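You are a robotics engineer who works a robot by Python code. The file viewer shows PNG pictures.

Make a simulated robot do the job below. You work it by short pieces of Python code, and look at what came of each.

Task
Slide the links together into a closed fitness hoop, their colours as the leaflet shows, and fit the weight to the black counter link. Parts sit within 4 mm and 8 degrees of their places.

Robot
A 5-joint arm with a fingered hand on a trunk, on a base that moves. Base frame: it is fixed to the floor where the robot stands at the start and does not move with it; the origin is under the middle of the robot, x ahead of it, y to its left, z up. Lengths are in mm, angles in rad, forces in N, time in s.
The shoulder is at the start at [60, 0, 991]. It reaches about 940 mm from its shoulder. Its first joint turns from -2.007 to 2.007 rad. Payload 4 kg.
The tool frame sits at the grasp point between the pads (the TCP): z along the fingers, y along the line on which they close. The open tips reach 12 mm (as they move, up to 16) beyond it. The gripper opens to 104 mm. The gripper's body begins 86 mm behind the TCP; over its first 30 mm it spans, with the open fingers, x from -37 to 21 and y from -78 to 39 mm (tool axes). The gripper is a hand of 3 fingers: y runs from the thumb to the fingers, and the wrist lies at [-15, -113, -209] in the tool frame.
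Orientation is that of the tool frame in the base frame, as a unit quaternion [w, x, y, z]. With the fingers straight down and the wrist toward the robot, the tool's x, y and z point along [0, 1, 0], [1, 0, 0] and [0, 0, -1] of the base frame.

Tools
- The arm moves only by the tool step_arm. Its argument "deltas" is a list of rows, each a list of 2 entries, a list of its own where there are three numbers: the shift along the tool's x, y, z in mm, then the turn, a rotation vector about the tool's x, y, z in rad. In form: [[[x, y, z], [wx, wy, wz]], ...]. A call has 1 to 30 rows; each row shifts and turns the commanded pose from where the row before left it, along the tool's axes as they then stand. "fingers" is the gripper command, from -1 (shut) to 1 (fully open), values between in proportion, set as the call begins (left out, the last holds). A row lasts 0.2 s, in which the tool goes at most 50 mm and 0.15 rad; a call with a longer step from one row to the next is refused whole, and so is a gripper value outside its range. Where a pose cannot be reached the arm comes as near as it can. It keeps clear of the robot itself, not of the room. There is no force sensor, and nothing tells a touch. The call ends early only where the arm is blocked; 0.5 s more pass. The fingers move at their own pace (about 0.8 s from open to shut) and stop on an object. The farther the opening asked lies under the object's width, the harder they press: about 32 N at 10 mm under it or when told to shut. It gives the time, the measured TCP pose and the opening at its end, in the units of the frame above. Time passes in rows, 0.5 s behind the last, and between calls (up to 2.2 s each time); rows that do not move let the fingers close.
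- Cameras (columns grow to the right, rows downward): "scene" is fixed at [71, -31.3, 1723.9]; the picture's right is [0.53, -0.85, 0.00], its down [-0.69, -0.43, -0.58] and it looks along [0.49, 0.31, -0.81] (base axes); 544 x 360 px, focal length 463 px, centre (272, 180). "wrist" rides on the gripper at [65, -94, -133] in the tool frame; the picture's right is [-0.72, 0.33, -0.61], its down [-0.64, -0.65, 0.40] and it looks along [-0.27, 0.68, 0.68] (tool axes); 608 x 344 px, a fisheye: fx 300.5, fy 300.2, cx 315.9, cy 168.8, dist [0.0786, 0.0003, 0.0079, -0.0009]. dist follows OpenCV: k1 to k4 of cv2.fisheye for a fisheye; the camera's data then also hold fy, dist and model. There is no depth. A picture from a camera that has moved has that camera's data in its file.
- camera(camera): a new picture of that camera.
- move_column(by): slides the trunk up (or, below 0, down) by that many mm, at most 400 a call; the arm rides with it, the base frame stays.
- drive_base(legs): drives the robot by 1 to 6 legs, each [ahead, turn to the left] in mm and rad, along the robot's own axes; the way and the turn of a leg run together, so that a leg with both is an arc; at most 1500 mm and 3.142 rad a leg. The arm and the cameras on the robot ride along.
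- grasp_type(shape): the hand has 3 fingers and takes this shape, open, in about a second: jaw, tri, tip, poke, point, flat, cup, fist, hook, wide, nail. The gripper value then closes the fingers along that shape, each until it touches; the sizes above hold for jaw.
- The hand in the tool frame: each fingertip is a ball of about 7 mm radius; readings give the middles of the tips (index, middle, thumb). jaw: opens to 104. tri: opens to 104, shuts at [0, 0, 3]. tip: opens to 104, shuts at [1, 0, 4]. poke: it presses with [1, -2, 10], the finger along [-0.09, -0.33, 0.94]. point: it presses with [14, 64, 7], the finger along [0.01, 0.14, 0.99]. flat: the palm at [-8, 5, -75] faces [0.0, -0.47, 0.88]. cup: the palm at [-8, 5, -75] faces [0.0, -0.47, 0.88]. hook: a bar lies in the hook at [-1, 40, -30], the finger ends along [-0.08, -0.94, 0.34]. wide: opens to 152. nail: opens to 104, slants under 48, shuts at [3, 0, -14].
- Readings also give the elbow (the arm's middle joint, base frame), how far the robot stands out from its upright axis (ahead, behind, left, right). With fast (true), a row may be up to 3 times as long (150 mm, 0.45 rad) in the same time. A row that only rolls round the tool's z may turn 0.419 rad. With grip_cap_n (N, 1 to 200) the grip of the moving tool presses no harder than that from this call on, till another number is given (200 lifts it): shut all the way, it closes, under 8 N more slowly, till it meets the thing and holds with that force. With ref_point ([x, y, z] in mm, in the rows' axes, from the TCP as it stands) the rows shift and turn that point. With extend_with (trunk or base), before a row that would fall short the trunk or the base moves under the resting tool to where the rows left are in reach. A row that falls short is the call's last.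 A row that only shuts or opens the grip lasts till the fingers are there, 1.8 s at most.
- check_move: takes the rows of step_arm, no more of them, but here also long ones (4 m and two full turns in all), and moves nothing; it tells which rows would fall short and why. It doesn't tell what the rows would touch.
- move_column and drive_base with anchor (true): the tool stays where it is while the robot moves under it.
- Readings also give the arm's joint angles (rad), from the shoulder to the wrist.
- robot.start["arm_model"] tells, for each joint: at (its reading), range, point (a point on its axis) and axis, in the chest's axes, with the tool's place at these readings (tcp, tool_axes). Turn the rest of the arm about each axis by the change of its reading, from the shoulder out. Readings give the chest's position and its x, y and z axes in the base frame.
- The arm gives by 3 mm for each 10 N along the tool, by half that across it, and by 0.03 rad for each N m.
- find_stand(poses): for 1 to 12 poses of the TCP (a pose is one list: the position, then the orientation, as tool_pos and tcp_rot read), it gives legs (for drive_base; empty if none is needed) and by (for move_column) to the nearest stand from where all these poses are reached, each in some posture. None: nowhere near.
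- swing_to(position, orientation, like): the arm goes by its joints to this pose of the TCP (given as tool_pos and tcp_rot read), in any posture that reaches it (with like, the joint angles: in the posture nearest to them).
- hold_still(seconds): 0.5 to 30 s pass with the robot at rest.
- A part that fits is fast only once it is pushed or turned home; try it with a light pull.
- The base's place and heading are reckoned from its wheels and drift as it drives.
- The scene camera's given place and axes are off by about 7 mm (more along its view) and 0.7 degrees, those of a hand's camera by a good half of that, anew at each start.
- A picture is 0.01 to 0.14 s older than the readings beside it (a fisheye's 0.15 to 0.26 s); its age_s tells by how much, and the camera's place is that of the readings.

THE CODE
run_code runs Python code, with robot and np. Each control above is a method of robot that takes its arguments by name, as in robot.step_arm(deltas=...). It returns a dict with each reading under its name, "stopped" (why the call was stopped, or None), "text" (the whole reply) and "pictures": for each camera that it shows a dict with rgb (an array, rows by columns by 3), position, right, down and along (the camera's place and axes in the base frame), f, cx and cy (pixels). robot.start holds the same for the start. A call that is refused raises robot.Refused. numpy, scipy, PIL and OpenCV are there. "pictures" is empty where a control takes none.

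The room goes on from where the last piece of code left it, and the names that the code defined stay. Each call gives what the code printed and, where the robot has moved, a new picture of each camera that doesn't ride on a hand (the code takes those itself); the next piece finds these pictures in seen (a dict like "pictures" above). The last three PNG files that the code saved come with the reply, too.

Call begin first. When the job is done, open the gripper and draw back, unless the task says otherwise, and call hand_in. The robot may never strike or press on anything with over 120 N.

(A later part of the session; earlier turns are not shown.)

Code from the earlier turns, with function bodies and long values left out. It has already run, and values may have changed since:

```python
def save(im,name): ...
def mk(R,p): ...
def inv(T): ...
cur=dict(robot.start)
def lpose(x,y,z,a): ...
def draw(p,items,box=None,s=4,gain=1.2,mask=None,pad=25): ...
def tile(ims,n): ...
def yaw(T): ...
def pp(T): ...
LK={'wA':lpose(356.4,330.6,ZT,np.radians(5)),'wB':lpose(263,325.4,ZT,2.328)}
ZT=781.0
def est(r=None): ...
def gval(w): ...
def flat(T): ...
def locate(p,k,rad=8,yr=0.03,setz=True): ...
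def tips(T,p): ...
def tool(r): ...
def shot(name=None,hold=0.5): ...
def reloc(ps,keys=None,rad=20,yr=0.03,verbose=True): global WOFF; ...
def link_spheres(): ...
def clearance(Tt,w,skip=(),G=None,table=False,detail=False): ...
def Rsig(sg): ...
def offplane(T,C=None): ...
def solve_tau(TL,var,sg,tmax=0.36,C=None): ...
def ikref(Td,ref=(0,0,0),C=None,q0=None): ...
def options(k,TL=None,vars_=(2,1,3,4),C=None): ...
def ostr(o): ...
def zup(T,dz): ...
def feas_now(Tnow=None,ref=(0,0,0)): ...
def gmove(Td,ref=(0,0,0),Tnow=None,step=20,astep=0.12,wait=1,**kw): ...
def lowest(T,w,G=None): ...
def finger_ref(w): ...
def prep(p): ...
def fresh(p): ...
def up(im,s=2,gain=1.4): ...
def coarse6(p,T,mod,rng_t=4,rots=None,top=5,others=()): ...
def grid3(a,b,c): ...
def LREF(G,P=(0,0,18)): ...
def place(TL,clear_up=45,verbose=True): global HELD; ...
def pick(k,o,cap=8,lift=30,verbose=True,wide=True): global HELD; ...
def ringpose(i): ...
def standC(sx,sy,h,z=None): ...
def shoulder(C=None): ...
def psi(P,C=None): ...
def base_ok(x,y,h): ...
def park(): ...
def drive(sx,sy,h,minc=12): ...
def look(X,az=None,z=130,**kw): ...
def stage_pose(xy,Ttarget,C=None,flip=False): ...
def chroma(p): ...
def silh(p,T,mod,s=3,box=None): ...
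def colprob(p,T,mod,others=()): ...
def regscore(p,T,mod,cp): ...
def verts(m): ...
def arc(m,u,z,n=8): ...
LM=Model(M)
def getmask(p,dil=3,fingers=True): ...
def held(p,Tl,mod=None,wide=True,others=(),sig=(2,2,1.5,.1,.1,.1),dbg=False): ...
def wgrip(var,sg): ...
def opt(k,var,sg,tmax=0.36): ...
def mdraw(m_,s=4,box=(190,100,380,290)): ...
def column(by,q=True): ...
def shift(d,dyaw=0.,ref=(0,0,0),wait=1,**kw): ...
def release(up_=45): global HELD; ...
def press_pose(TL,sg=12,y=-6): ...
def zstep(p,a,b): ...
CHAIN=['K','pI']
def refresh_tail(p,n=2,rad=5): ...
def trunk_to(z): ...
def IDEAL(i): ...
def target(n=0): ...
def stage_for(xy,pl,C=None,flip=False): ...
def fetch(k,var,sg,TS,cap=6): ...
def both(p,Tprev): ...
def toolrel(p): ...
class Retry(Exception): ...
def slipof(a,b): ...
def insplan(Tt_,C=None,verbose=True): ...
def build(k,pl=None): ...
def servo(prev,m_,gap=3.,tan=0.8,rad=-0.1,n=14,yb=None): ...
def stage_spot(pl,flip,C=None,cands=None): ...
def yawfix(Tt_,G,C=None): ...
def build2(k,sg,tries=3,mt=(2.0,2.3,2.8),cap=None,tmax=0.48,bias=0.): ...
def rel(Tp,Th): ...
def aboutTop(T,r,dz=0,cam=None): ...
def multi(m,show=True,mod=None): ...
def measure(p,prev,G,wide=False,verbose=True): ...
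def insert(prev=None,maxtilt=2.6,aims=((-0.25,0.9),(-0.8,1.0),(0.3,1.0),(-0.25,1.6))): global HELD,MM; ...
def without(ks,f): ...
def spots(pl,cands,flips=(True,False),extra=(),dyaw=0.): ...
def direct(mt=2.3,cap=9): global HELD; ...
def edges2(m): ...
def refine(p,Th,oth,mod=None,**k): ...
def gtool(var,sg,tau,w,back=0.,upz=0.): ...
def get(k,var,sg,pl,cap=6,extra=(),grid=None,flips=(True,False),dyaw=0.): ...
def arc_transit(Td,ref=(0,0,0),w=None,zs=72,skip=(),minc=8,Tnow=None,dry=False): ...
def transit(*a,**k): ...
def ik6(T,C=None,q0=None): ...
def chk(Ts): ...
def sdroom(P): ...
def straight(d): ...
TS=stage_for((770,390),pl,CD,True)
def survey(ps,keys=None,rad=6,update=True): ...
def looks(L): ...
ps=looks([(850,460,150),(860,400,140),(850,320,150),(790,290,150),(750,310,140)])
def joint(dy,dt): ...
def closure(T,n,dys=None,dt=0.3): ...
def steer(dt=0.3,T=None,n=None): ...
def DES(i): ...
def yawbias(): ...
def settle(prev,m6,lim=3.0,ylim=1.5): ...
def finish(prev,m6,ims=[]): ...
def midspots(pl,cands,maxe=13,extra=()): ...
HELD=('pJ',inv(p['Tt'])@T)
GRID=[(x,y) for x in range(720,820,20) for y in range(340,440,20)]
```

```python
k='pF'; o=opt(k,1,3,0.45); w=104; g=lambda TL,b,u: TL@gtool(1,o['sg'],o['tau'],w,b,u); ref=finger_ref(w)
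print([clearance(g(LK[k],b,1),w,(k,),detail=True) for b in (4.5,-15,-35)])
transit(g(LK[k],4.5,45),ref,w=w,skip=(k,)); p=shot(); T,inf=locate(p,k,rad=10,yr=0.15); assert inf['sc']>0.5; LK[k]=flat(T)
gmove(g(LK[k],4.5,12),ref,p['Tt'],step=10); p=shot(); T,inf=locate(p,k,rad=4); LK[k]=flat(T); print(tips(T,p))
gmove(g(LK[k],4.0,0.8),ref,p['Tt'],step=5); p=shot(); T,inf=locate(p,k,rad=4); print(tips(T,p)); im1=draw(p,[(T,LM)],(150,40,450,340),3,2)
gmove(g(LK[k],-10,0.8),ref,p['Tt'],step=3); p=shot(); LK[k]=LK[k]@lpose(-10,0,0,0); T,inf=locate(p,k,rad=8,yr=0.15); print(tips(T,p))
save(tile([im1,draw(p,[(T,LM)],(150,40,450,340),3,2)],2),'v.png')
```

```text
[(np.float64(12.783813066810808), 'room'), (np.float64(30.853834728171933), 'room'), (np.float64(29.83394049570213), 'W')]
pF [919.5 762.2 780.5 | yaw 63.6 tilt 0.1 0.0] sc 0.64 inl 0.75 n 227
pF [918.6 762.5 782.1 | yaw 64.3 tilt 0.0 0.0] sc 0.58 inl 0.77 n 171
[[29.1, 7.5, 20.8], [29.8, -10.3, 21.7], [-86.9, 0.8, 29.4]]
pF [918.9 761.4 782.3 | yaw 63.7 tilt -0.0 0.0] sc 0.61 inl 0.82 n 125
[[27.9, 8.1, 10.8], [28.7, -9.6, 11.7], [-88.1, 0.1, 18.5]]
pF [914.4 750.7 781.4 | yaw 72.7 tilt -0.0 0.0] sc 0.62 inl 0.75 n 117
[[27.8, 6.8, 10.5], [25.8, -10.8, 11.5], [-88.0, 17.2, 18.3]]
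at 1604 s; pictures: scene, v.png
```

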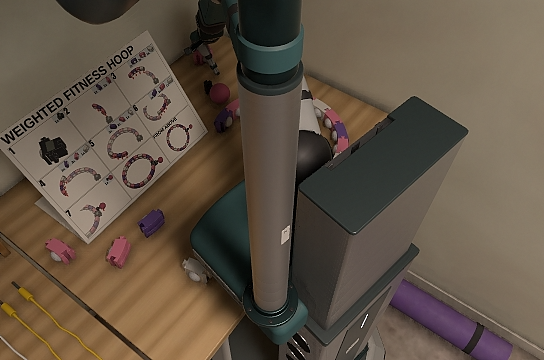

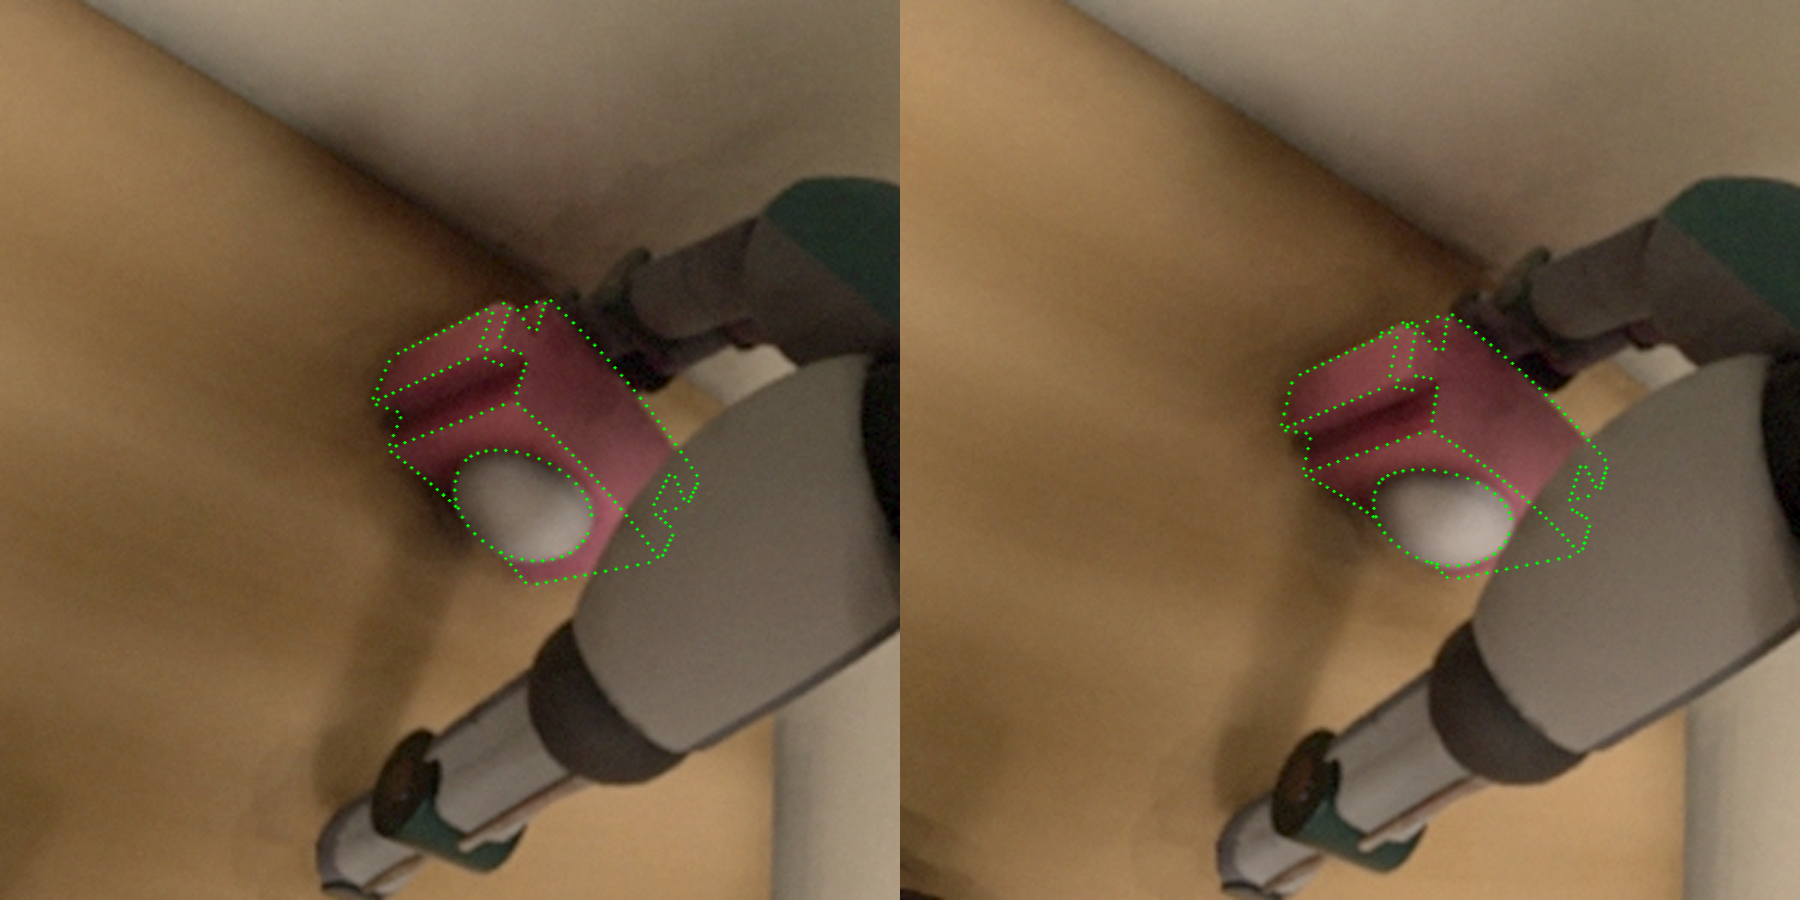

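```python
LK[k]=flat(T); S=p['Tt']; u=-np.array([np.cos(1.12),np.sin(1.12),0])
gmove(mk(S[:3,:3],S[:3,3]+u*14),ref,S,step=3); p=shot(); LK[k][:3,3]+=u*12; T,inf=locate(p,k,rad=8,yr=0.2); LK[k]=flat(T); print(tips(T,p))
S=p['Tt']; gmove([mk(S[:3,:3],S[:3,3]-u*8+[0,0,1]),mk(S[:3,:3],S[:3,3]-u*9+[0,0,50])],ref,S,step=8); p=shot(); T,inf=locate(p,k,rad=8,yr=0.1); LK[k]=flat(T)
save(draw(p,[(T,LM)],(150,40,450,340),3,2),'v.png')
for sg in (27,21,15,12):
    o=opt(k,1,sg,0.45); w=o['wg']+9; T=LK[k]@gtool(1,o['sg'],o['tau'],w,4.5,0); F,q,e,ok=ikref(T)
    print(sg,'tau %.1f'%np.degrees(o['tau']),'%.1f %s'%clearance(T,w,(k,),detail=True),q.round(2),ok)
```

```text
pF [909.8 738.0 781.4 | yaw 75.0 tilt -0.0 0.0] sc 0.65 inl 0.78 n 114
[[27.8, 6.9, 10.5], [25.2, -10.6, 11.5], [-87.5, 21.4, 18.6]]
pF [910.7 738.3 780.5 | yaw 75.4 tilt -0.0 0.0] sc 0.65 inl 0.73 n 226
27 tau -4.2 6.2 room [ 0.39  1.33  0.65  0.98 -0.4 ] True
21 tau -6.8 14.2 room [ 0.38  1.2   0.92  0.72 -0.41] True
15 tau -9.7 19.0 room [ 0.38  1.12  1.11  0.49 -0.43] True
12 tau -11.2 20.4 room [ 0.38  1.09  1.19  0.38 -0.44] True
at 1609 s; pictures: scene, v.png
```

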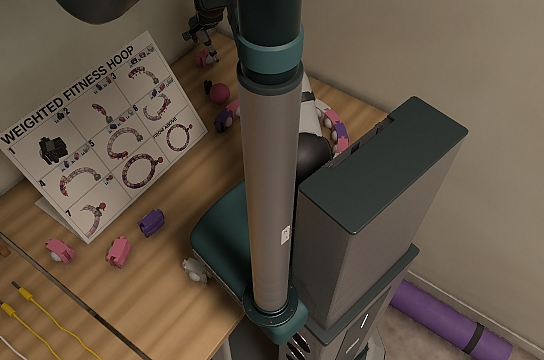

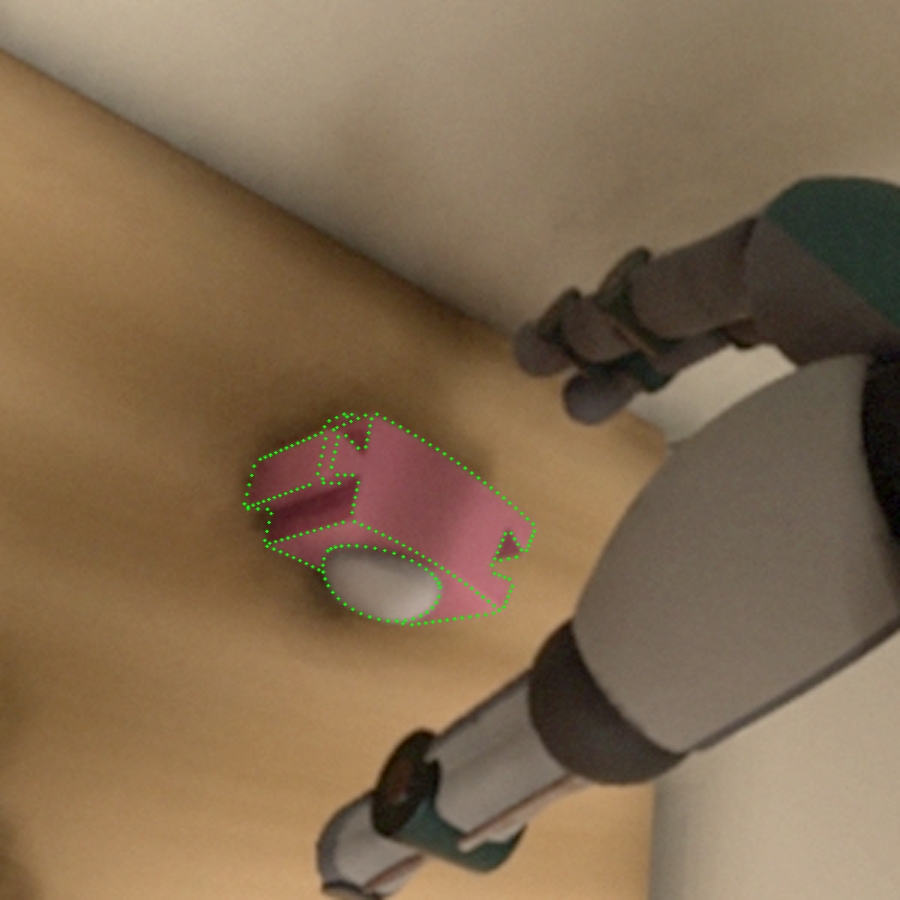

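```python
best=[]
for sx in range(520,610,10):
  for sy in range(-60,140,20):
    for h in (30,40,50,60,70,80):
        C=standC(sx,sy,h); r=base_ok(C[0,3],C[1,3],yaw(C))
        if r>16: best.append((np.degrees(yaw(DES(16))-psi(DES(16)[:2,3],C)),sx,sy,h,r,np.degrees(psi(LK['wA'][:2,3],C))-h))
best.sort(); print(np.round(best[:12],0))
```

```text
[[ 45. 580. -60.  30.  17.  92.]
 [ 46. 580. -40.  30.  18.  93.]
 [ 46. 580. -20.  30.  19.  95.]
 [ 46. 580.   0.  30.  20.  96.]
 [ 46. 580.  20.  30.  22.  98.]
 [ 46. 570. -60.  30.  27.  91.]
 [ 47. 580.  40.  30.  23. 100.]
 [ 47. 570. -40.  30.  28.  92.]
 [ 47. 570. -20.  30.  29.  93.]
 [ 47. 570. -20.  40.  17.  83.]
 [ 47. 580.  60.  30.  24. 102.]
 [ 47. 570.   0.  30.  30.  95.]]
at 1609 s; pictures: none, as the robot has not moved
```

```python
CF=standC(568,0,40); print(base_ok(CF[0,3],CF[1,3],yaw(CF))); pl=insplan(target(),CF)
pick('pF',opt('pF',1,21),cap=6,verbose=False)
TS=stage_for((780,400),pl,CF,True); print(pp(TS),ikref(TS@inv(HELD[1]),LREF(HELD[1]))[1:])
e=ikref(TS@inv(HELD[1]),LREF(HELD[1]))[2]; assert e<18
place(TS)
drive(568,0,40)
ps=looks([(700,280,150),(760,460,150)]); reloc(ps,CHAIN)
```

```text
20.220501107189875
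plan sg 26 tau -10.3 off 0.0 e 0.0 True True [-0.64  0.97  1.41  1.07  2.51] clear 15 room
Traceback (most recent call last):
  File "code147", line 2, in <module>
    pick('pF',opt('pF',1,21),cap=6,verbose=False)
    ~~~~^^^^^^^^^^^^^^^^^^^^^^^^^^^^^^^^^^^^^^^^^
  File "code55", line 22, in pick
    transit(g(LK[k],w,4.5,42),finger_ref(w),w=w,skip=(k,),zs=72 if np.linalg.norm(est()[:2,3]-LK[k][:2,3])>30 else 40)
    ~~~~~~~^^^^^^^^^^^^^^^^^^^^^^^^^^^^^^^^^^^^^^^^^^^^^^^^^^^^^^^^^^^^^^^^^^^^^^^^^^^^^^^^^^^^^^^^^^^^^^^^^^^^^^^^^^^
  File "code124", line 43, in transit
    return arc_transit(*a,**k)
  File "code124", line 31, in arc_transit
    if best is None or best[0][0]<minc: raise Exception('no arc %s'%(best and best[0],))
                                        ^^^^^^^^^^^^^^^^^^^^^^^^^^^^^^^^^^^^^^^^^^^^^^^^
Exception: no arc (np.float64(3.5413153135868924), 'room')
at 1609 s; pictures: none, as the robot has not moved
```

```python
print(lowest(est(),104)); shift([0,0,6],wait=4,fingers=gval(52))
pick('pF',opt('pF',1,21),cap=6,verbose=False)
TS=stage_for((780,400),pl,CF,True); print(pp(TS),ikref(TS@inv(HELD[1]),LREF(HELD[1]))[1:])
e=ikref(TS@inv(HELD[1]),LREF(HELD[1]))[2]; assert e<18
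place(TS)
drive(568,0,40)
ps=looks([(700,280,150),(760,460,150)]); reloc(ps,CHAIN)
```

```text
51.61423231674166
pF [910.4 738.5 780.2 | yaw 75.7 tilt 0.0 0.0] sc 0.75 inl 0.84 n 253
pF [911.4 738.4 780.2 | yaw 75.4 tilt -0.0 0.1] sc 0.68 inl 0.8 n 174
pF [910.4 739.0 780.7 | yaw 75.5 tilt -0.0 0.0] sc 0.66 inl 0.74 n 157
 held [910.3 737.2 811.0 | yaw 73.1 tilt 1.7 -0.9] 0.71 [[21.6, 8.3, 10.1], [22.6, -8.8, 12.3], [-25.8, 1.5, 31.2]] 37.4 [[7.8, 24.6, 4.2], [-9.5, 25.0, 4.4], [-0.2, -27.1, 3.2]]
[780.0 400.0 781.0 | yaw 102.4 tilt 0.0 0.0] (array([ 0.595,  0.548,  2.379, -0.026, -1.155]), np.float64(10.14982697286325), np.True_)
pF [781.4 397.9 781.2 | yaw 103.1 tilt -0.1 0.0] sc 0.81 inl 0.8 n 237
 placed, tilt at set-down 10.1, off [ 1.4 -2.1] 0.7
legs [[0.0, 0.15], [-232.59, 0.0], [0.0, -0.76], [90.0, 0.0]] room 20
shoulder [ 566.   -4. 1109.] heading 40.6
   K [-5.7  1.7 -0.9] 0.5 0.71
   pI [-5.2  1.8  0.9] 0.3 0.8
   vD [-4.4  2.2  2.1] 0.5 0.75
   pD [-4.5  2.5  1.2] 0.3 0.75
   wD [-4.6  3.5  1.2] 0.8 0.68
   pC [-4.9  3.9  0.6] 0.4 0.69
   vE [-7.2  4.2 -0.5] -1.1 0.67
   pE [-5.3  5.6 -0.4] 0.5 0.66
   K [-5.6  0.1  0.3] 1.1 0.76
   pI [-6.   0.1  0.2] 1.2 0.75
   vE [-8.2  2.3 -0.1] -1.2 0.73
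   wB [-9.6  3.7  0.9] 0.4 0.67
   pJ [-9.9  2.9  0.3] 1.1 0.74
   vC [-10.2   2.3   0.4] 1.3 0.8
reloc n=14 shift [ 6.7 -2.7] rot -0.77 res 1.0
at 1640 s; pictures: scene, pick.png
```

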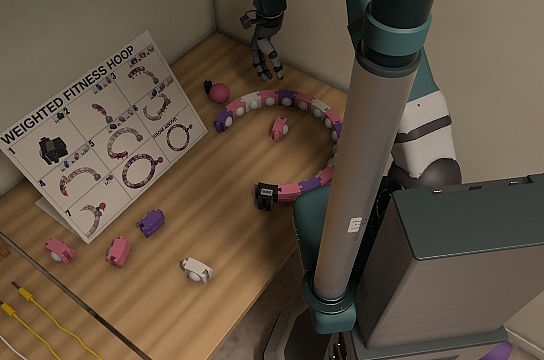

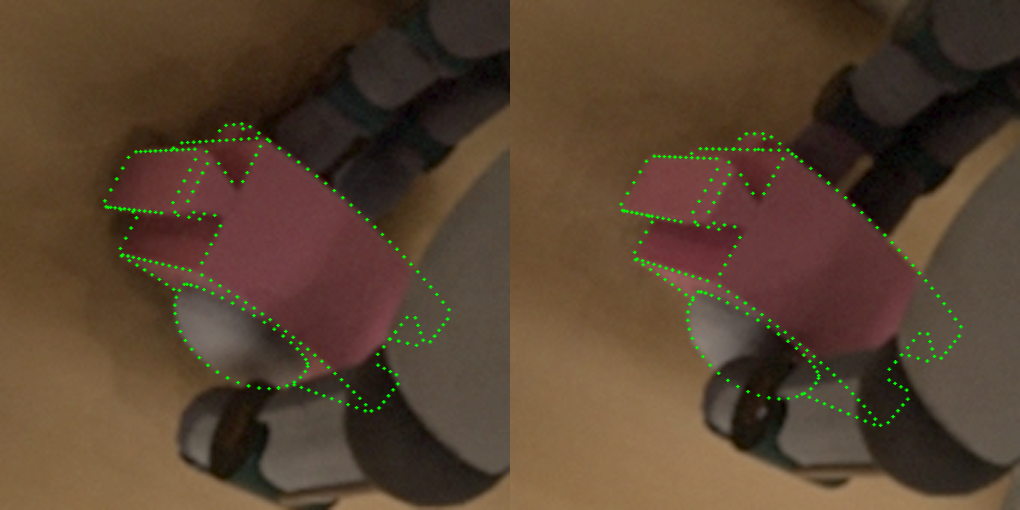

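```python
_insert=insert; AIMS=((-0.55,1.35),(-0.1,1.0),(-1.0,1.5),(0.2,1.6))
def insert(prev=None,maxtilt=2.6): return _insert(prev,maxtilt,AIMS)
pl=insplan(target())
build2('pF',26,tries=3,cap=9,mt=(2.5,2.6,2.8),bias=np.radians(-3))
```

```text
plan sg 26 tau -10.3 off 0.0 e 0.0 True True [-0.65  0.98  1.39  1.08  2.51] clear 15 room
build pF staged yaw 103.1 tau -10.7 off 0.0
pF [781.6 397.4 780.6 | yaw 103.1 tilt 0.0 -0.0] sc 0.79 inl 0.72 n 224
pF [780.7 397.2 779.8 | yaw 102.8 tilt 0.0 -0.0] sc 0.82 inl 0.75 n 156
pF [780.5 397.3 779.7 | yaw 103.0 tilt 0.0 -0.0] sc 0.83 inl 0.76 n 148
 held [780.7 398.2 808.9 | yaw 101.1 tilt 0.0 -4.3] 0.83 [[-25.6, -9.6, 13.1], [-26.3, 9.5, 16.0], [21.0, -2.8, 33.1]] 32.4 [[9.5, 23.5, 3.6], [-9.8, 24.1, 4.2], [0.0, -26.8, 3.5]]
  yawfix -2.0
 insert tilt 0.8 True q [-0.64  0.9   1.38  1.19  2.48] clear 15 room
  slot-tab: rad -0.51 tan 1.95 up 10.70 | tilt 1.9 -1.4 yaw -0.6 | prev 728.3 541.4 94.1 0.80 | held 0.84 | w 32.0 | old [-0.7  2.  10.6]
restage tilt 2.6 want 108.7 cmd 111.7
pF [783.9 400.5 780.5 | yaw 106.5 tilt 0.0 0.0] sc 0.8 inl 0.78 n 236
 placed, tilt at set-down 8.4, off [2.5 2.6] -5.2
build pF staged yaw 106.5 tau -12.2 off 0.0
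pF [784.3 400.3 780.5 | yaw 106.6 tilt -0.0 -0.0] sc 0.8 inl 0.73 n 226
pF [784.9 401.4 782.0 | yaw 106.2 tilt 0.0 -0.1] sc 0.83 inl 0.69 n 160
pF [783.7 399.9 779.7 | yaw 106.3 tilt 0.0 -0.1] sc 0.82 inl 0.72 n 148
 held [782.2 400.9 811.1 | yaw 104.9 tilt -0.2 -3.8] 0.83 [[-26.4, -8.4, 12.4], [-26.9, 8.5, 16.0], [19.8, -3.5, 33.5]] 35.8 [[8.3, 25.3, 4.0], [-9.0, 25.6, 4.1], [-0.6, -25.0, 3.0]]
  yawfix 3.0
 insert tilt 1.2 True q [-0.64  0.92  1.36  1.21  2.49] clear 13 room
  slot-tab: rad 0.97 tan -0.10 up 7.99 | tilt -0.8 0.2 yaw 0.3 | prev 729.1 541.4 93.7 0.81 | held 0.85 | w 35.6 | old [0.8 0.1 7.8]
  slot-tab: rad -0.64 tan 1.04 up 3.06 | tilt -1.1 0.0 yaw 0.1 | prev 728.0 541.1 94.1 0.78 | held 0.85 | w 35.6 | old [-0.8  1.2  2.9]
  slot-tab: rad -0.32 tan 0.75 up -3.02 | tilt 0.1 0.2 yaw -1.9 | prev 728.2 541.7 94.7 0.78 | held 0.85 | w 36.3 | old [-0.6  0.9 -3.4]
   slip 0.4 rot 1.3
  slot-tab: rad 0.24 tan 1.54 up -5.96 | tilt 0.3 -0.2 yaw -1.5 | prev 728.7 541.0 94.6 0.75 | held 0.82 | w 35.8 | old [-0.2  1.9 -6.5]
   slip 0.5 rot 1.5
  slot-tab: rad 0.39 tan 1.34 up -10.86 | tilt 0.2 -0.5 yaw -1.4 | prev 728.6 541.6 94.6 0.76 | held 0.82 | w 35.7 | old [  0.1   1.5 -11.1]
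   slip 0.7 rot 1.4
  slot-tab: rad 0.32 tan 0.92 up -20.43 | tilt 0.4 -1.3 yaw -1.8 | prev 728.0 540.9 95.1 0.77 | held 0.82 | w 36.5 | old [  0.1   1.  -20.7]
   slip 1.2 rot 2.0
  slot-tab: rad 0.82 tan 0.66 up -37.61 | tilt -0.0 -1.3 yaw -1.5 | prev 727.3 541.8 95.3 0.76 | held 0.87 | w 36.5 | old [  0.6   1.4 -38.2]
  ease by [3.1 0.2] 0.0
  slot-tab: rad 0.41 tan 0.35 up -37.15 | tilt 0.1 -0.8 yaw -0.6 | prev 730.5 540.9 94.6 0.79 | held 0.85 | w 36.7 | old [  0.3   0.7 -37.5]
 joint vC-pF [0.6 0.3 0.0 | yaw -0.1 tilt 0.0 0.0] z -1.0 | vs ideal [2.0 -1.2 0.0 | yaw 0.4 tilt 0.0 0.0]
 vs wanted [0.4 0.4 0.0 | yaw 0.4 tilt
at 1688 s; pictures: scene, pick.png, ins.png
```

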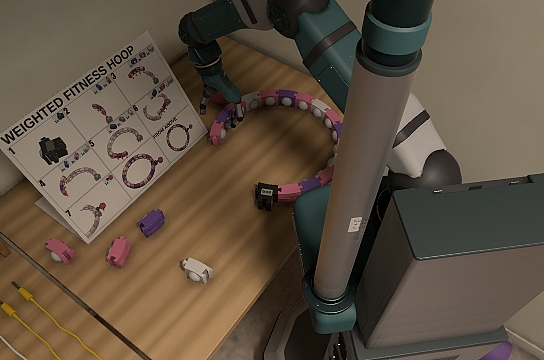

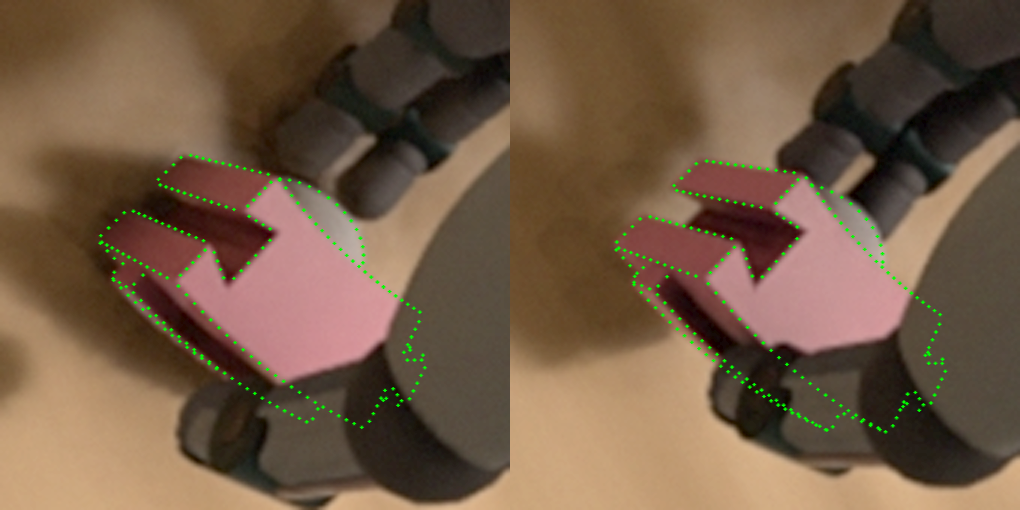

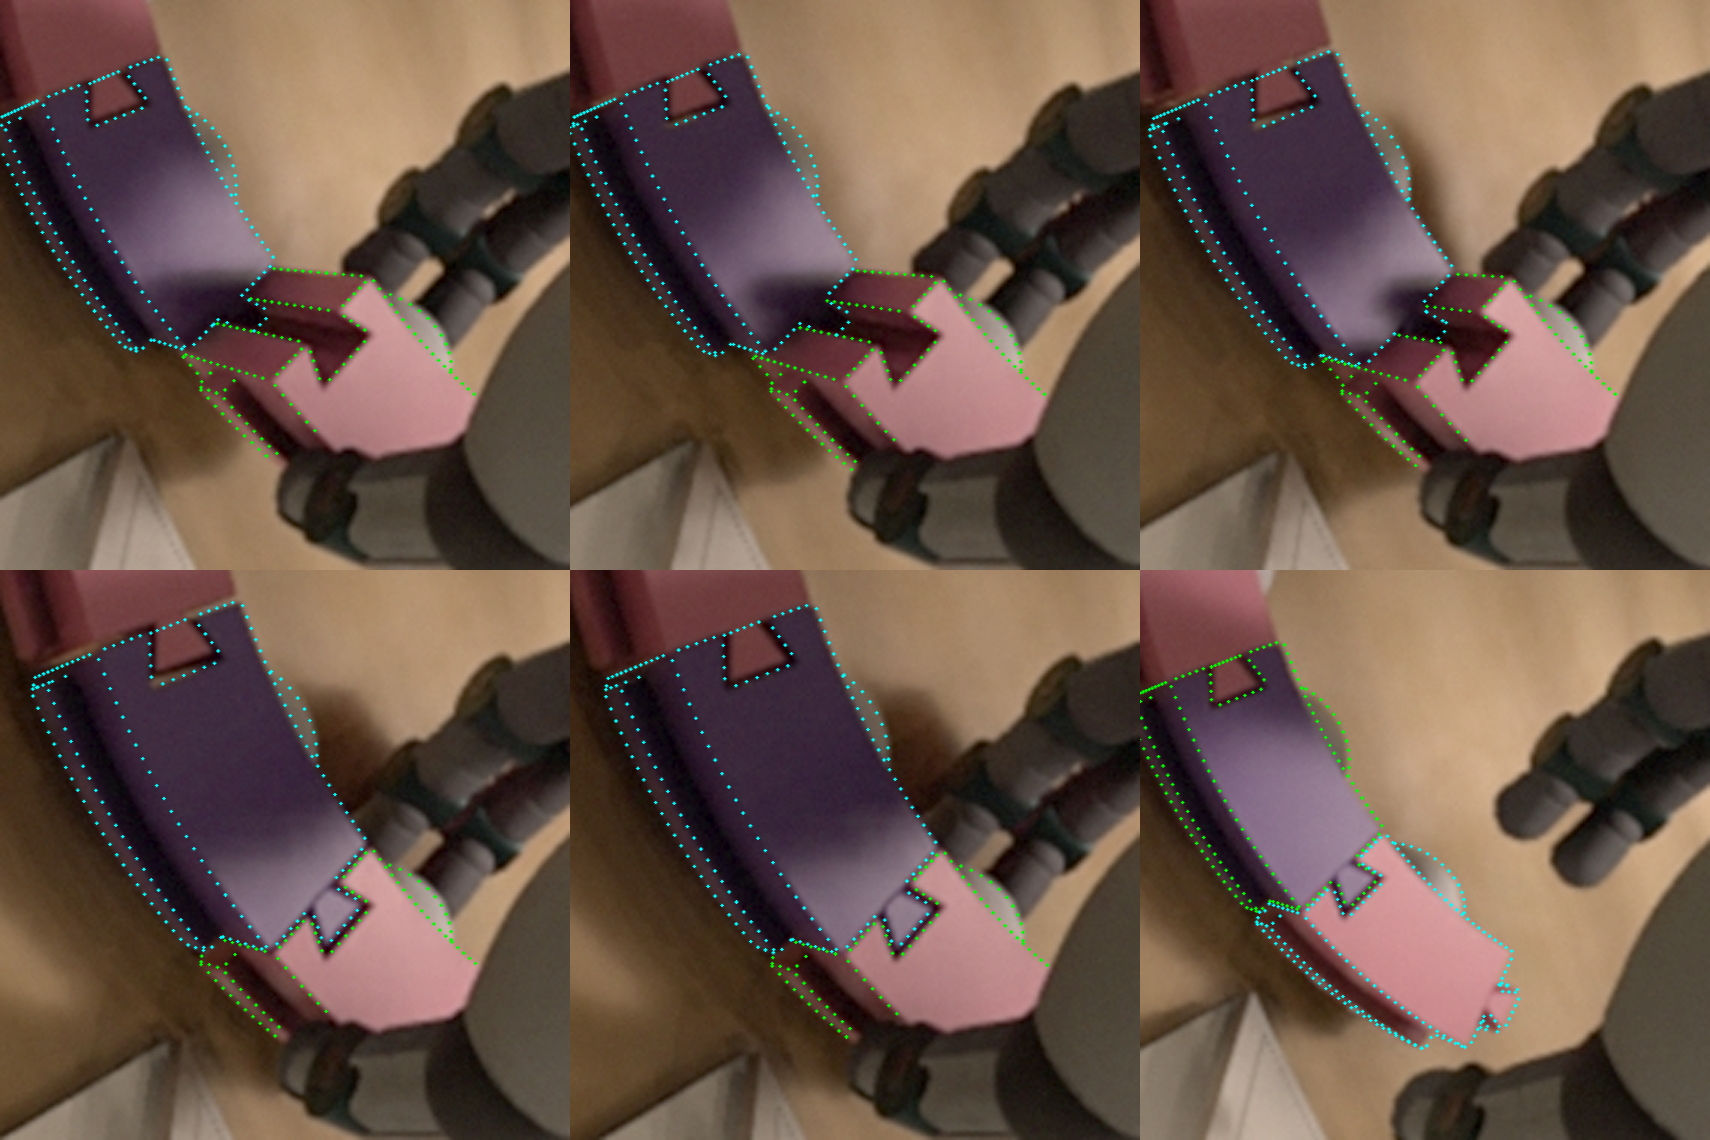

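```python
pl=insplan(target())
for k in ['wA','vA','pB','pA']: print(k,pp(LK[k]),[ostr(o) for o in options(k) if o['c']>-3])
print(opt('wA',2,28), opt('wA',2,27))
```

```text
plan sg 28 tau -15.6 off 0.0 e 0.0 True True [-0.69  0.93  1.49  1.06  2.23] clear 25 room
wA [339.4 329.6 781.0 | yaw 3.7 tilt 0.0 0.0] ['V2 s24 t-20 e0.0 c28(room) ro-1.0', 'V2 s27 t-15 e0.0 c42(room) ro-1.0', 'V1 s24 t-21 e2.9 c102(vA) ro2.0', 'V1 s27 t-21 e0.1 c104(vA) ro2.0', 'V3 s16 t17 e0.5 c97(vA) ro-2.5', 'V3 s8 t21 e2.2 c94(vA) ro-2.4', 'V4 s16 t11 e0.3 c35(room) ro0.5', 'V4 s8 t15 e0.4 c-1(room) ro0.5']
vA [373.8 492.6 781.0 | yaw -98.3 tilt 0.0 0.0] ['V2 s24 t6 e0.0 c28(room) ro0.5', 'V2 s15 t11 e0.0 c34(room) ro0.5', 'V2 s27 t5 e0.0 c26(room) ro0.5', 'V1 s24 t9 e0.0 c51(pB) ro-2.5', 'V1 s15 t15 e0.1 c49(pB) ro-2.5', 'V1 s27 t7 e0.0 c51(pB) ro-2.6']
pB [278.7 501.5 781.0 | yaw -69.7 tilt 0.0 0.0] ['V2 s24 t2 e0.0 c21(pA) ro0.1', 'V2 s15 t3 e0.0 c27(pA) ro0.1', 'V2 s27 t1 e0.0 c19(pA) ro0.1', 'V1 s24 t3 e0.0 c36(vA) ro-2.9', 'V1 s15 t5 e0.0 c36(vA) ro-2.9', 'V1 s27 t2 e0.0 c36(vA) ro-2.9']
pA [215.0 613.0 781.0 | yaw 0.0 tilt 0.0 0.0] ['V2 s24 t-21 e0.5 c9(room) ro-1.1', 'V2 s27 t-16 e0.0 c9(room) ro-1.0', 'V4 s16 t11 e0.2 c6(room) ro0.5', 'V4 s8 t16 e0.2 c5(room) ro0.6']
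{'var': 2, 'sg': np.float64(0.4886921905584123), 'tau': np.float64(-0.2315201409667176), 'off': np.float64(0.0), 'wg': np.float64(42.0390419811771)} {'var': 2, 'sg': np.float64(0.47123889803846897), 'tau': np.float64(-0.2583428123547574), 'off': np.float64(0.0), 'wg': np.float64(41.50163331618818)}
at 1688 s; pictures: none, as the robot has not moved
```

```python
pick('wA',opt('wA',2,28),cap=9,verbose=False); e=direct(); done=False
if e<2.8:
    try: insert(maxtilt=2.5); done=True
    except Retry as ex: print('retry',ex)
if not done:
    S_=spots(pl,GRID,extra=[target(0)[:2,3]],dyaw=np.radians(3)); place(S_[0][5]); build2('wA',28,tries=3,cap=9,mt=(2.5,2.6,2.8),bias=np.radians(-4))
```

```text
wA [338.0 330.6 781.8 | yaw 3.6 tilt 0.1 -0.1] sc 0.77 inl 0.9 n 223
wA [337.7 331.0 781.7 | yaw 3.8 tilt 0.1 -0.0] sc 0.74 inl 0.79 n 157
wA [337.4 331.2 781.7 | yaw 3.8 tilt 0.1 -0.0] sc 0.72 inl 0.79 n 151
 held [339.6 331.5 811.2 | yaw 3.0 tilt 0.6 -4.2] 0.74 [[-27.5, -9.1, 12.4], [-27.1, 8.9, 16.8], [18.6, -4.9, 35.8]] 34.8 [[9.3, 25.0, 4.0], [-9.2, 24.5, 3.8], [0.0, -26.0, 2.7]]
direct tilt 2.6 yawfix -7.3
 insert tilt 2.6 True q [-0.69  0.81  1.55  1.09  2.22] clear 31 room
  slot-tab: rad 0.62 tan 3.10 up 11.09 | tilt 1.0 -4.3 yaw -1.2 | prev 680.7 529.8 111.9 0.79 | held 0.81 | w 34.9 | old [ 0.7  2.9 11.8]
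retry tilt 4.6
wA [720.1 333.6 781.2 | yaw -52.4 tilt 0.0 -0.1] sc 0.73 inl 0.86 n 228
 placed, tilt at set-down 8.3, off [ 0.1 -6.4] -5.6
build wA staged yaw -52.4 tau -14.4 off 0.0
wA [719.8 334.7 781.0 | yaw -52.3 tilt 0.0 -0.1] sc 0.74 inl 0.89 n 223
wA [720.1 334.6 781.4 | yaw -52.3 tilt 0.1 -0.1] sc 0.7 inl 0.88 n 164
wA [720.0 335.1 781.2 | yaw -52.4 tilt 0.1 -0.1] sc 0.67 inl 0.82 n 152
 held [721.7 332.5 810.9 | yaw -53.4 tilt -0.2 -3.8] 0.64 [[-27.1, -8.6, 12.9], [-27.5, 9.1, 16.1], [19.5, -4.2, 35.0]] 37.2 [[8.5, 24.6, 2.7], [-9.5, 25.4, 3.8], [-1.1, -26.3, 3.2]]
  yawfix -2.7
 insert tilt 1.0 True q [-0.69  0.84  1.51  1.13  2.22] clear 26 room
  slot-tab: rad -0.89 tan 0.97 up 7.65 | tilt 1.6 -2.3 yaw -1.1 | prev 681.2 530.4 111.7 0.78 | held 0.81 | w 37.2 | old [-0.6  0.6  8.7]
restage tilt 3.3 want -45.6 cmd -41.6
wA [720.0 330.4 781.2 | yaw -47.9 tilt 0.0 -0.1] sc 0.72 inl 0.89 n 228
 placed, tilt at set-down 8.8, off [-0.1 -3.1] -6.3
build wA staged yaw -47.9 tau -17.1 off 0.0
wA [720.3 329.9 781.6 | yaw -47.8 tilt 0.1 -0.1] sc 0.71 inl 0.89 n 219
wA [719.5 330.3 781.6 | yaw -47.5 tilt 0.0 -0.0] sc 0.63 inl 0.8 n 163
wA [719.8 330.6 781.9 | yaw -47.6 tilt -0.0 0.0] sc 0.64 inl 0.83 n 150
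 held [722.1 329.7 812.4 | yaw -48.7 tilt -0.5 -3.6] 0.63 [[-26.1, -7.0, 13.5], [-27.3, 8.7, 18.1], [19.2, -6.5, 35.8]] 35.3 [[7.8, 23.4, 3.8], [-8.5, 24.7, 3.7], [0.4, -26.5, 3.2]]
  yawfix 3.1
 insert tilt 1.4 True q [-0.69  0.88  1.46  1.18  2.24] clear 20 room
  slot-tab: rad 1.11 tan -0.09 up 7.42 | tilt -2.1 -1.1 yaw -2.2 | prev 680.1 529.5 112.1 0.80 | held 0.81 | w 34.3 | old [ 1.2 -0.2  8.1]
  slot-tab: rad -0.31 tan 0.47 up 6.99 | tilt 0.6 -0.4 yaw -0.3 | prev 679.7 530.2 112.1 0.79 | held 0.83 | w 34.5 | old [-0.4  0.8  7. ]
  slot-tab: rad -0.70 tan 0.25 up 2.60 | tilt 0.7 -0.4 yaw 0.5 | prev 680.2 530.0 112.1 0.82 | held 0.84 | w 34.6 | old [-0.9  0.6  2.4]
  slot-tab: rad -0.33 tan 1.52 up 1.75 | tilt 0.6 -0.5 yaw 0.6 | prev 680.6 530.0 112.1 0.81 | held 0.83 | w 34.6 | old [-0.5  1.9  1.6]
  slot-tab: rad -0.32 tan 1.56 up -3.12 | tilt 1.1 -0.3 yaw 0.4 | prev 679.8 529.7 112.0 0.79 | held 0.82 | w 34.3 | old [-0.4  1.6 -3.2]
   slip 0.4 rot 0.5
  slot-tab: rad -0.77 tan 2.29 up -7.34 | tilt 2.8 -0.3 yaw -0.6 | prev 679.7 529.9 111.8 0.80 | held 0.82 | w 34.3 | old [-0.9  2.4 -7.5]
   slip 1.3 rot 2.2
  slot-tab: rad -0.79 tan 2.14 up -11.81 | tilt 2.6 -0.6 yaw -0.0 | prev 679.9 529.6 111.9 0.86 | held 0.82 | w 34.3 | old [ -1.1   2.6 -12.2]
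   slip 1.1 rot 2.0
  slot-tab: rad -0.16 tan 2.02 up -20.67 | tilt 2.7 -1.1 yaw -0.1 | prev 679.2 530.5 111.8 0.84 | held 0.83 | w 34.3 | old [ -0.6   2.3 -21.1]
   slip 0.9 rot 2.3
  slot-tab: rad 0.49 tan 1.29 up -37.71 | tilt 0.8 -1.0 yaw -1.2 | prev 680.6 529.3 112.7 0.88 | held 0.87 | w 34.3 | old [ -0.    1.9 -38.3]
  ease by [-0.9  0.5] 0.4
 joint pF-wA [0.1 0.6 0.0 | yaw 0.1 tilt 0.0 0.0] z -0.9 | vs ideal [2.1 -1.5 0.0 | yaw -0.5 tilt 0.0 0.0]
 vs wanted [0.9 0.1 0.0 | yaw -0.5 tilt
at 1783 s; pictures: scene, pick.png, ins.png
```

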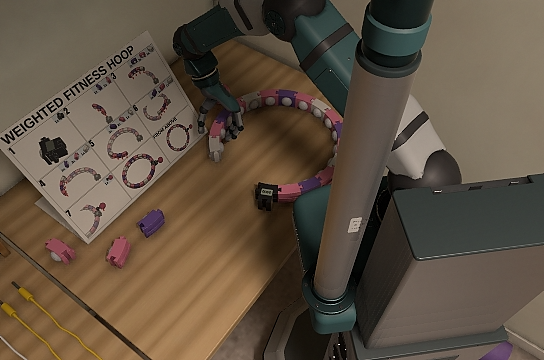

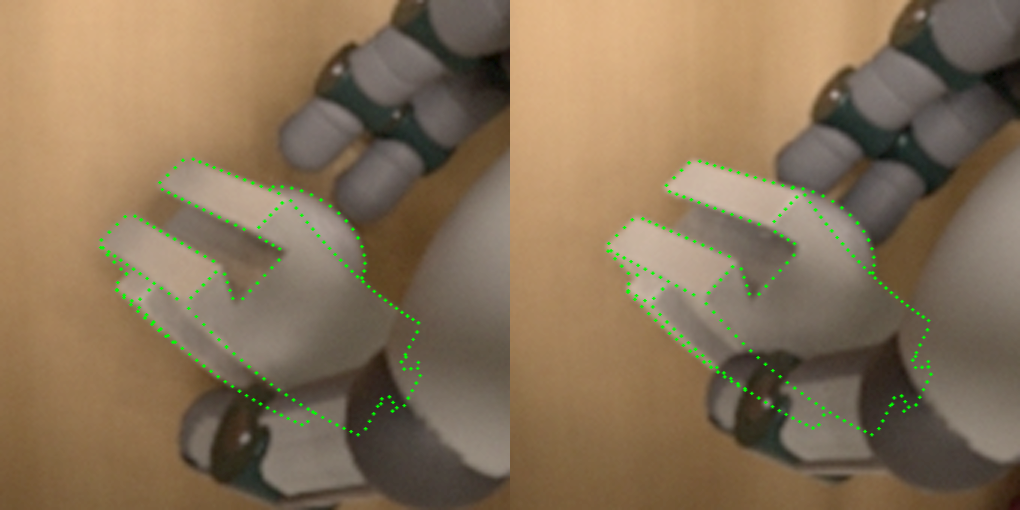

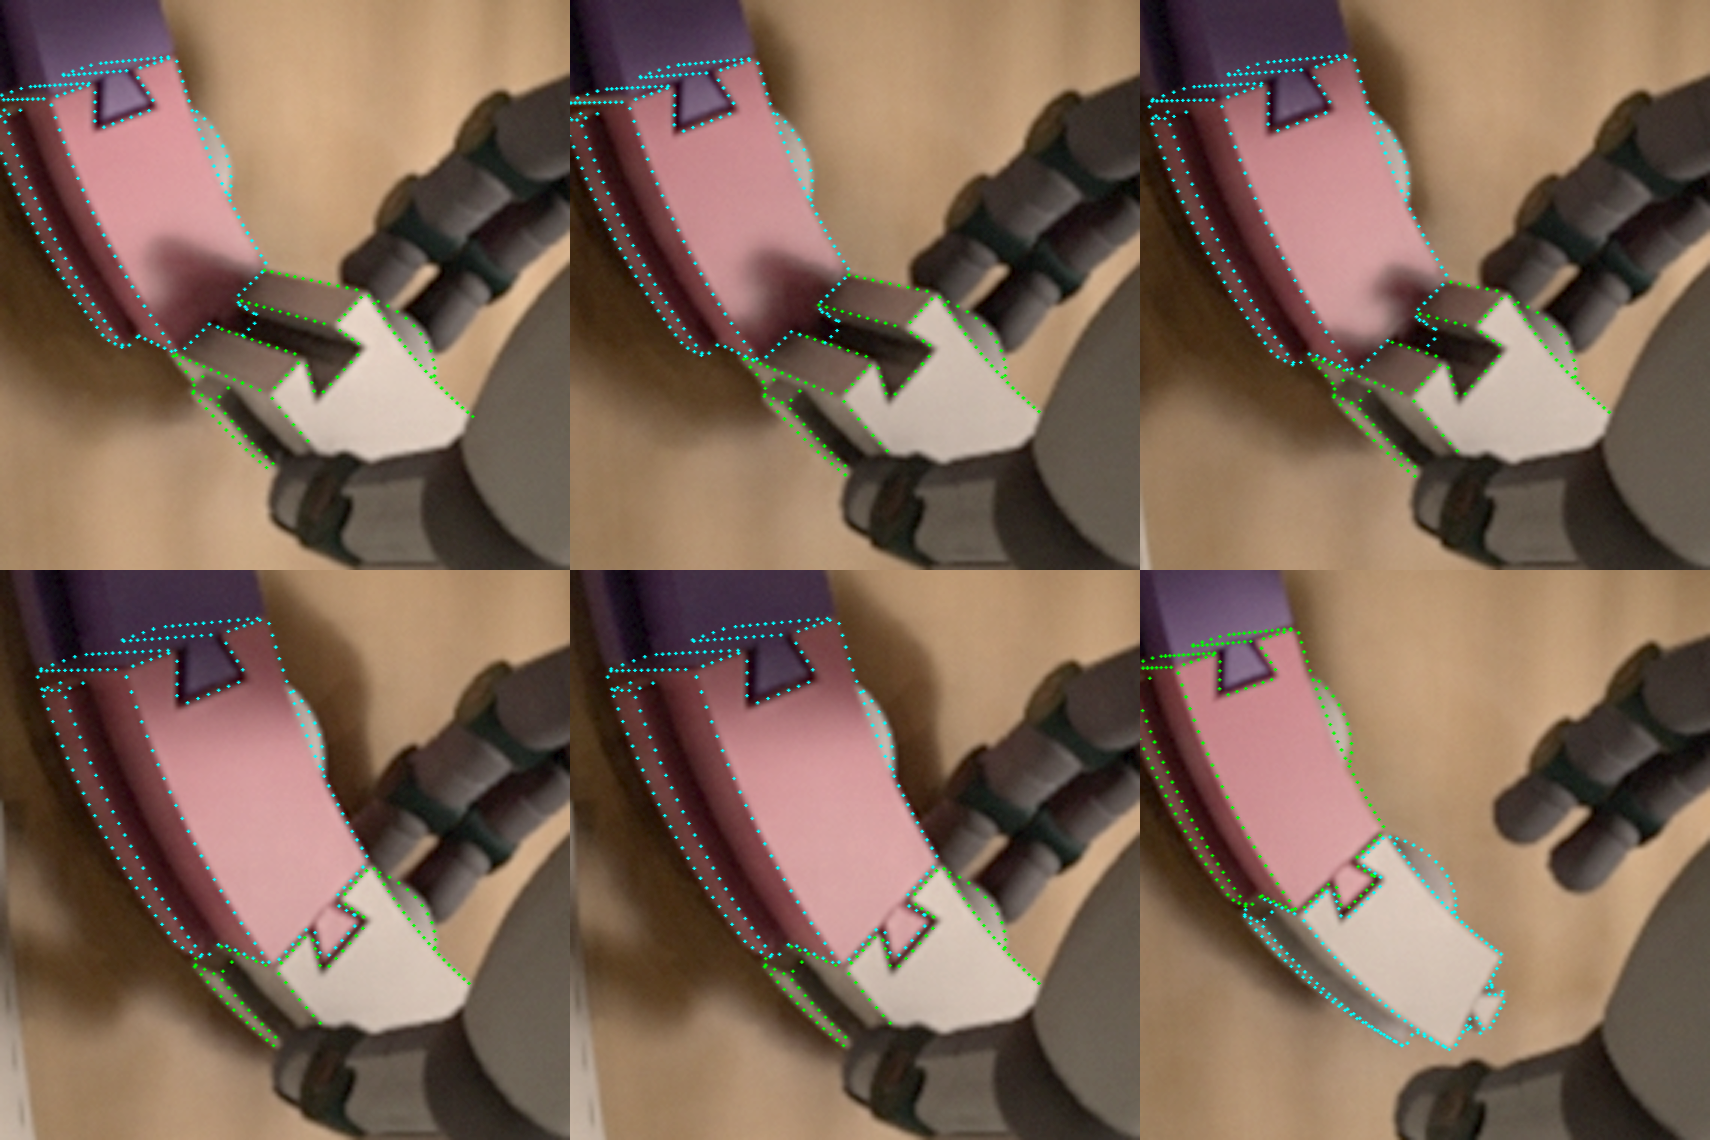

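```python
for st in [(150,245,86),(190,242,86),(230,240,86),(180,130,86)]:
    C=standC(*st); print(st,'room %.0f'%base_ok(C[0,3],C[1,3],yaw(C)))
    for i in (17,18,19):
        print('  #',i,'delta %.0f'%np.degrees((yaw(DES(i))-psi(DES(i)[:2,3],C)+np.pi/2)%np.pi-np.pi/2),end=' '); insplan(DES(i),C)
    tau,off=solve_tau(DES(19),1,np.radians(25),0.4,C); print('   V1 #19 tau %.1f'%np.degrees(tau),ikref(DES(19)@gtool(1,np.radians(25),tau,40),(0,0,0),C)[1:])
```

```text
(150, 245, 86) room 25
  # 17 delta -58 plan sg 28 tau 17.0 off 0.0 e 0.0 True True [1.14 0.72 2.02 0.04 0.96] clear 95 room
  # 18 delta -36 plan sg 26 tau 9.0 off 0.0 e 0.0 True True [1.2  0.69 2.05 0.11 0.57] clear 115 room
  # 19 delta -12 plan sg 26 tau 2.3 off 0.0 e 0.0 True True [1.28 0.68 2.04 0.17 0.16] clear 94 room
   V1 #19 tau 3.3 (array([ 1.173,  0.738,  1.894,  0.726, -2.875]), np.float64(0.0034650736865712807), np.True_)
(190, 242, 86) room 25
  # 17 delta -60 plan sg 28 tau 18.3 off 0.0 e 0.0 True True [ 1.1   0.66  2.16 -0.07  0.99] clear 95 room
  # 18 delta -38 plan sg 26 tau 9.7 off 0.0 e 0.0 True True [1.17 0.63 2.18 0.03 0.6 ] clear 112 room
  # 19 delta -14 plan sg 26 tau 2.7 off 0.0 e 0.0 True True [1.25 0.62 2.18 0.09 0.19] clear 93 room
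   V1 #19 tau 3.8 (array([ 1.13 ,  0.681,  2.027,  0.654, -2.831]), np.float64(0.0023619427712339622), np.True_)
(230, 240, 86) room 25
  # 17 delta -63 plan sg 28 tau 20.0 off 0.0 e 0.0 True True [ 1.06  0.62  2.29 -0.18  1.04] clear 96 room
  # 18 delta -41 plan sg 26 tau 10.5 off 0.0 e 0.0 True True [ 1.13  0.59  2.31 -0.06  0.64] clear 109 room
  # 19 delta -16 plan sg 26 tau 3.2 off 0.0 e 0.0 True True [1.22 0.57 2.31 0.01 0.22] clear 92 room
   V1 #19 tau 4.5 (array([ 1.082,  0.629,  2.151,  0.585, -2.781]), np.float64(0.0038705247167905923), np.True_)
(180, 130, 86) room 138
  # 17 delta -71 plan sg 28 tau 22.9 off 2.8 e 2.4 True True [ 0.92  0.75  1.99 -0.05  1.2 ] clear 95 room
  # 18 delta -50 plan sg 27 tau 13.7 off 0.0 e 0.0 True True [0.97 0.71 2.01 0.09 0.81] clear 97 room
  # 19 delta -27 plan sg 26 tau 6.2 off 0.0 e 0.0 True True [1.04 0.69 2.02 0.16 0.41] clear 82 room
   V1 #19 tau 7.3 (array([ 0.896,  0.801,  1.767,  0.818, -2.59 ]), np.float64(0.004129793326785423), np.True_)
at 1783 s; pictures: none, as the robot has not moved
```

```python
CG=standC(180,242,86); pl17=insplan(DES(17),CG); pl18=insplan(DES(18),CG); pl19=insplan(DES(19),CG)
def carry(k,var,sg,xy,pl,C,dyaw=0.,maxe=17.5):
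    pick(k,opt(k,var,sg),cap=6,verbose=False); G=HELD[1]; out=[]
    for fl in (True,False):
        TS=stage_for(xy,pl,C,fl); TS=lpose(*xy,ZT,yaw(TS)+dyaw); F,q,e,ok=ikref(TS@inv(G),LREF(G))
        T=TS@gtool(2,np.radians(pl['sg']),pl['tau'],52,5); r2=ikref(T,(0,0,0),C); ok2=r2[3] and ikref(zup(T,90),(0,0,0),C)[3] and r2[2]<3 and r2[1][2]>0.6
        c=min(clearance(F,cur['grip_width']+18,(k,),G),clearance(T,52,(k,))); print(fl,'yaw %.0f tilt %.1f'%(np.degrees(yaw(TS)),e),ok,ok2,'c %.0f'%c,r2[1].round(2))
        if ok and ok2 and c>10 and e<maxe: out.append((e,TS))
    if not out: raise Exception('no good set-down')
    place(min(out,key=lambda o:o[0])[1])
carry('vA',2,26,(795,365),pl18,CG,np.radians(-3))
```

```text
plan sg 28 tau 18.0 off 0.0 e 0.0 True True [ 1.11  0.68  2.12 -0.04  0.99] clear 95 room
plan sg 26 tau 9.5 off 0.0 e 0.0 True True [1.18 0.65 2.15 0.05 0.59] clear 113 room
plan sg 26 tau 2.6 off 0.0 e 0.0 True True [1.26 0.63 2.15 0.11 0.18] clear 93 room
vA [373.6 493.9 781.4 | yaw -98.7 tilt 0.0 0.1] sc 0.77 inl 0.75 n 219
vA [373.9 494.1 782.0 | yaw -98.7 tilt 0.0 0.1] sc 0.81 inl 0.71 n 160
vA [373.8 493.8 782.1 | yaw -98.6 tilt 0.0 0.1] sc 0.8 inl 0.73 n 157
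 held [373.9 494.3 811.6 | yaw -100.6 tilt 1.2 -1.1] 0.83 [[-27.1, -10.5, 13.5], [-28.1, 7.0, 11.4], [19.1, 2.0, 35.7]] 35.1 [[8.6, 25.5, 4.1], [-9.0, 25.8, 4.0], [0.7, -26.6, 2.6]]
True yaw -29 tilt 12.2 True True c 54 [ 1.24  1.28  0.77  1.34 -2.36]
False yaw 144 tilt 11.8 True True c 8 [1.37 0.99 1.35 0.54 0.77]
vA [802.1 362.2 780.0 | yaw -25.8 tilt -0.0 0.0] sc 0.8 inl 0.8 n 232
 placed, tilt at set-down 12.2, off [ 7.1 -2.8] 2.7
at 1804 s; pictures: scene, pick.png
```

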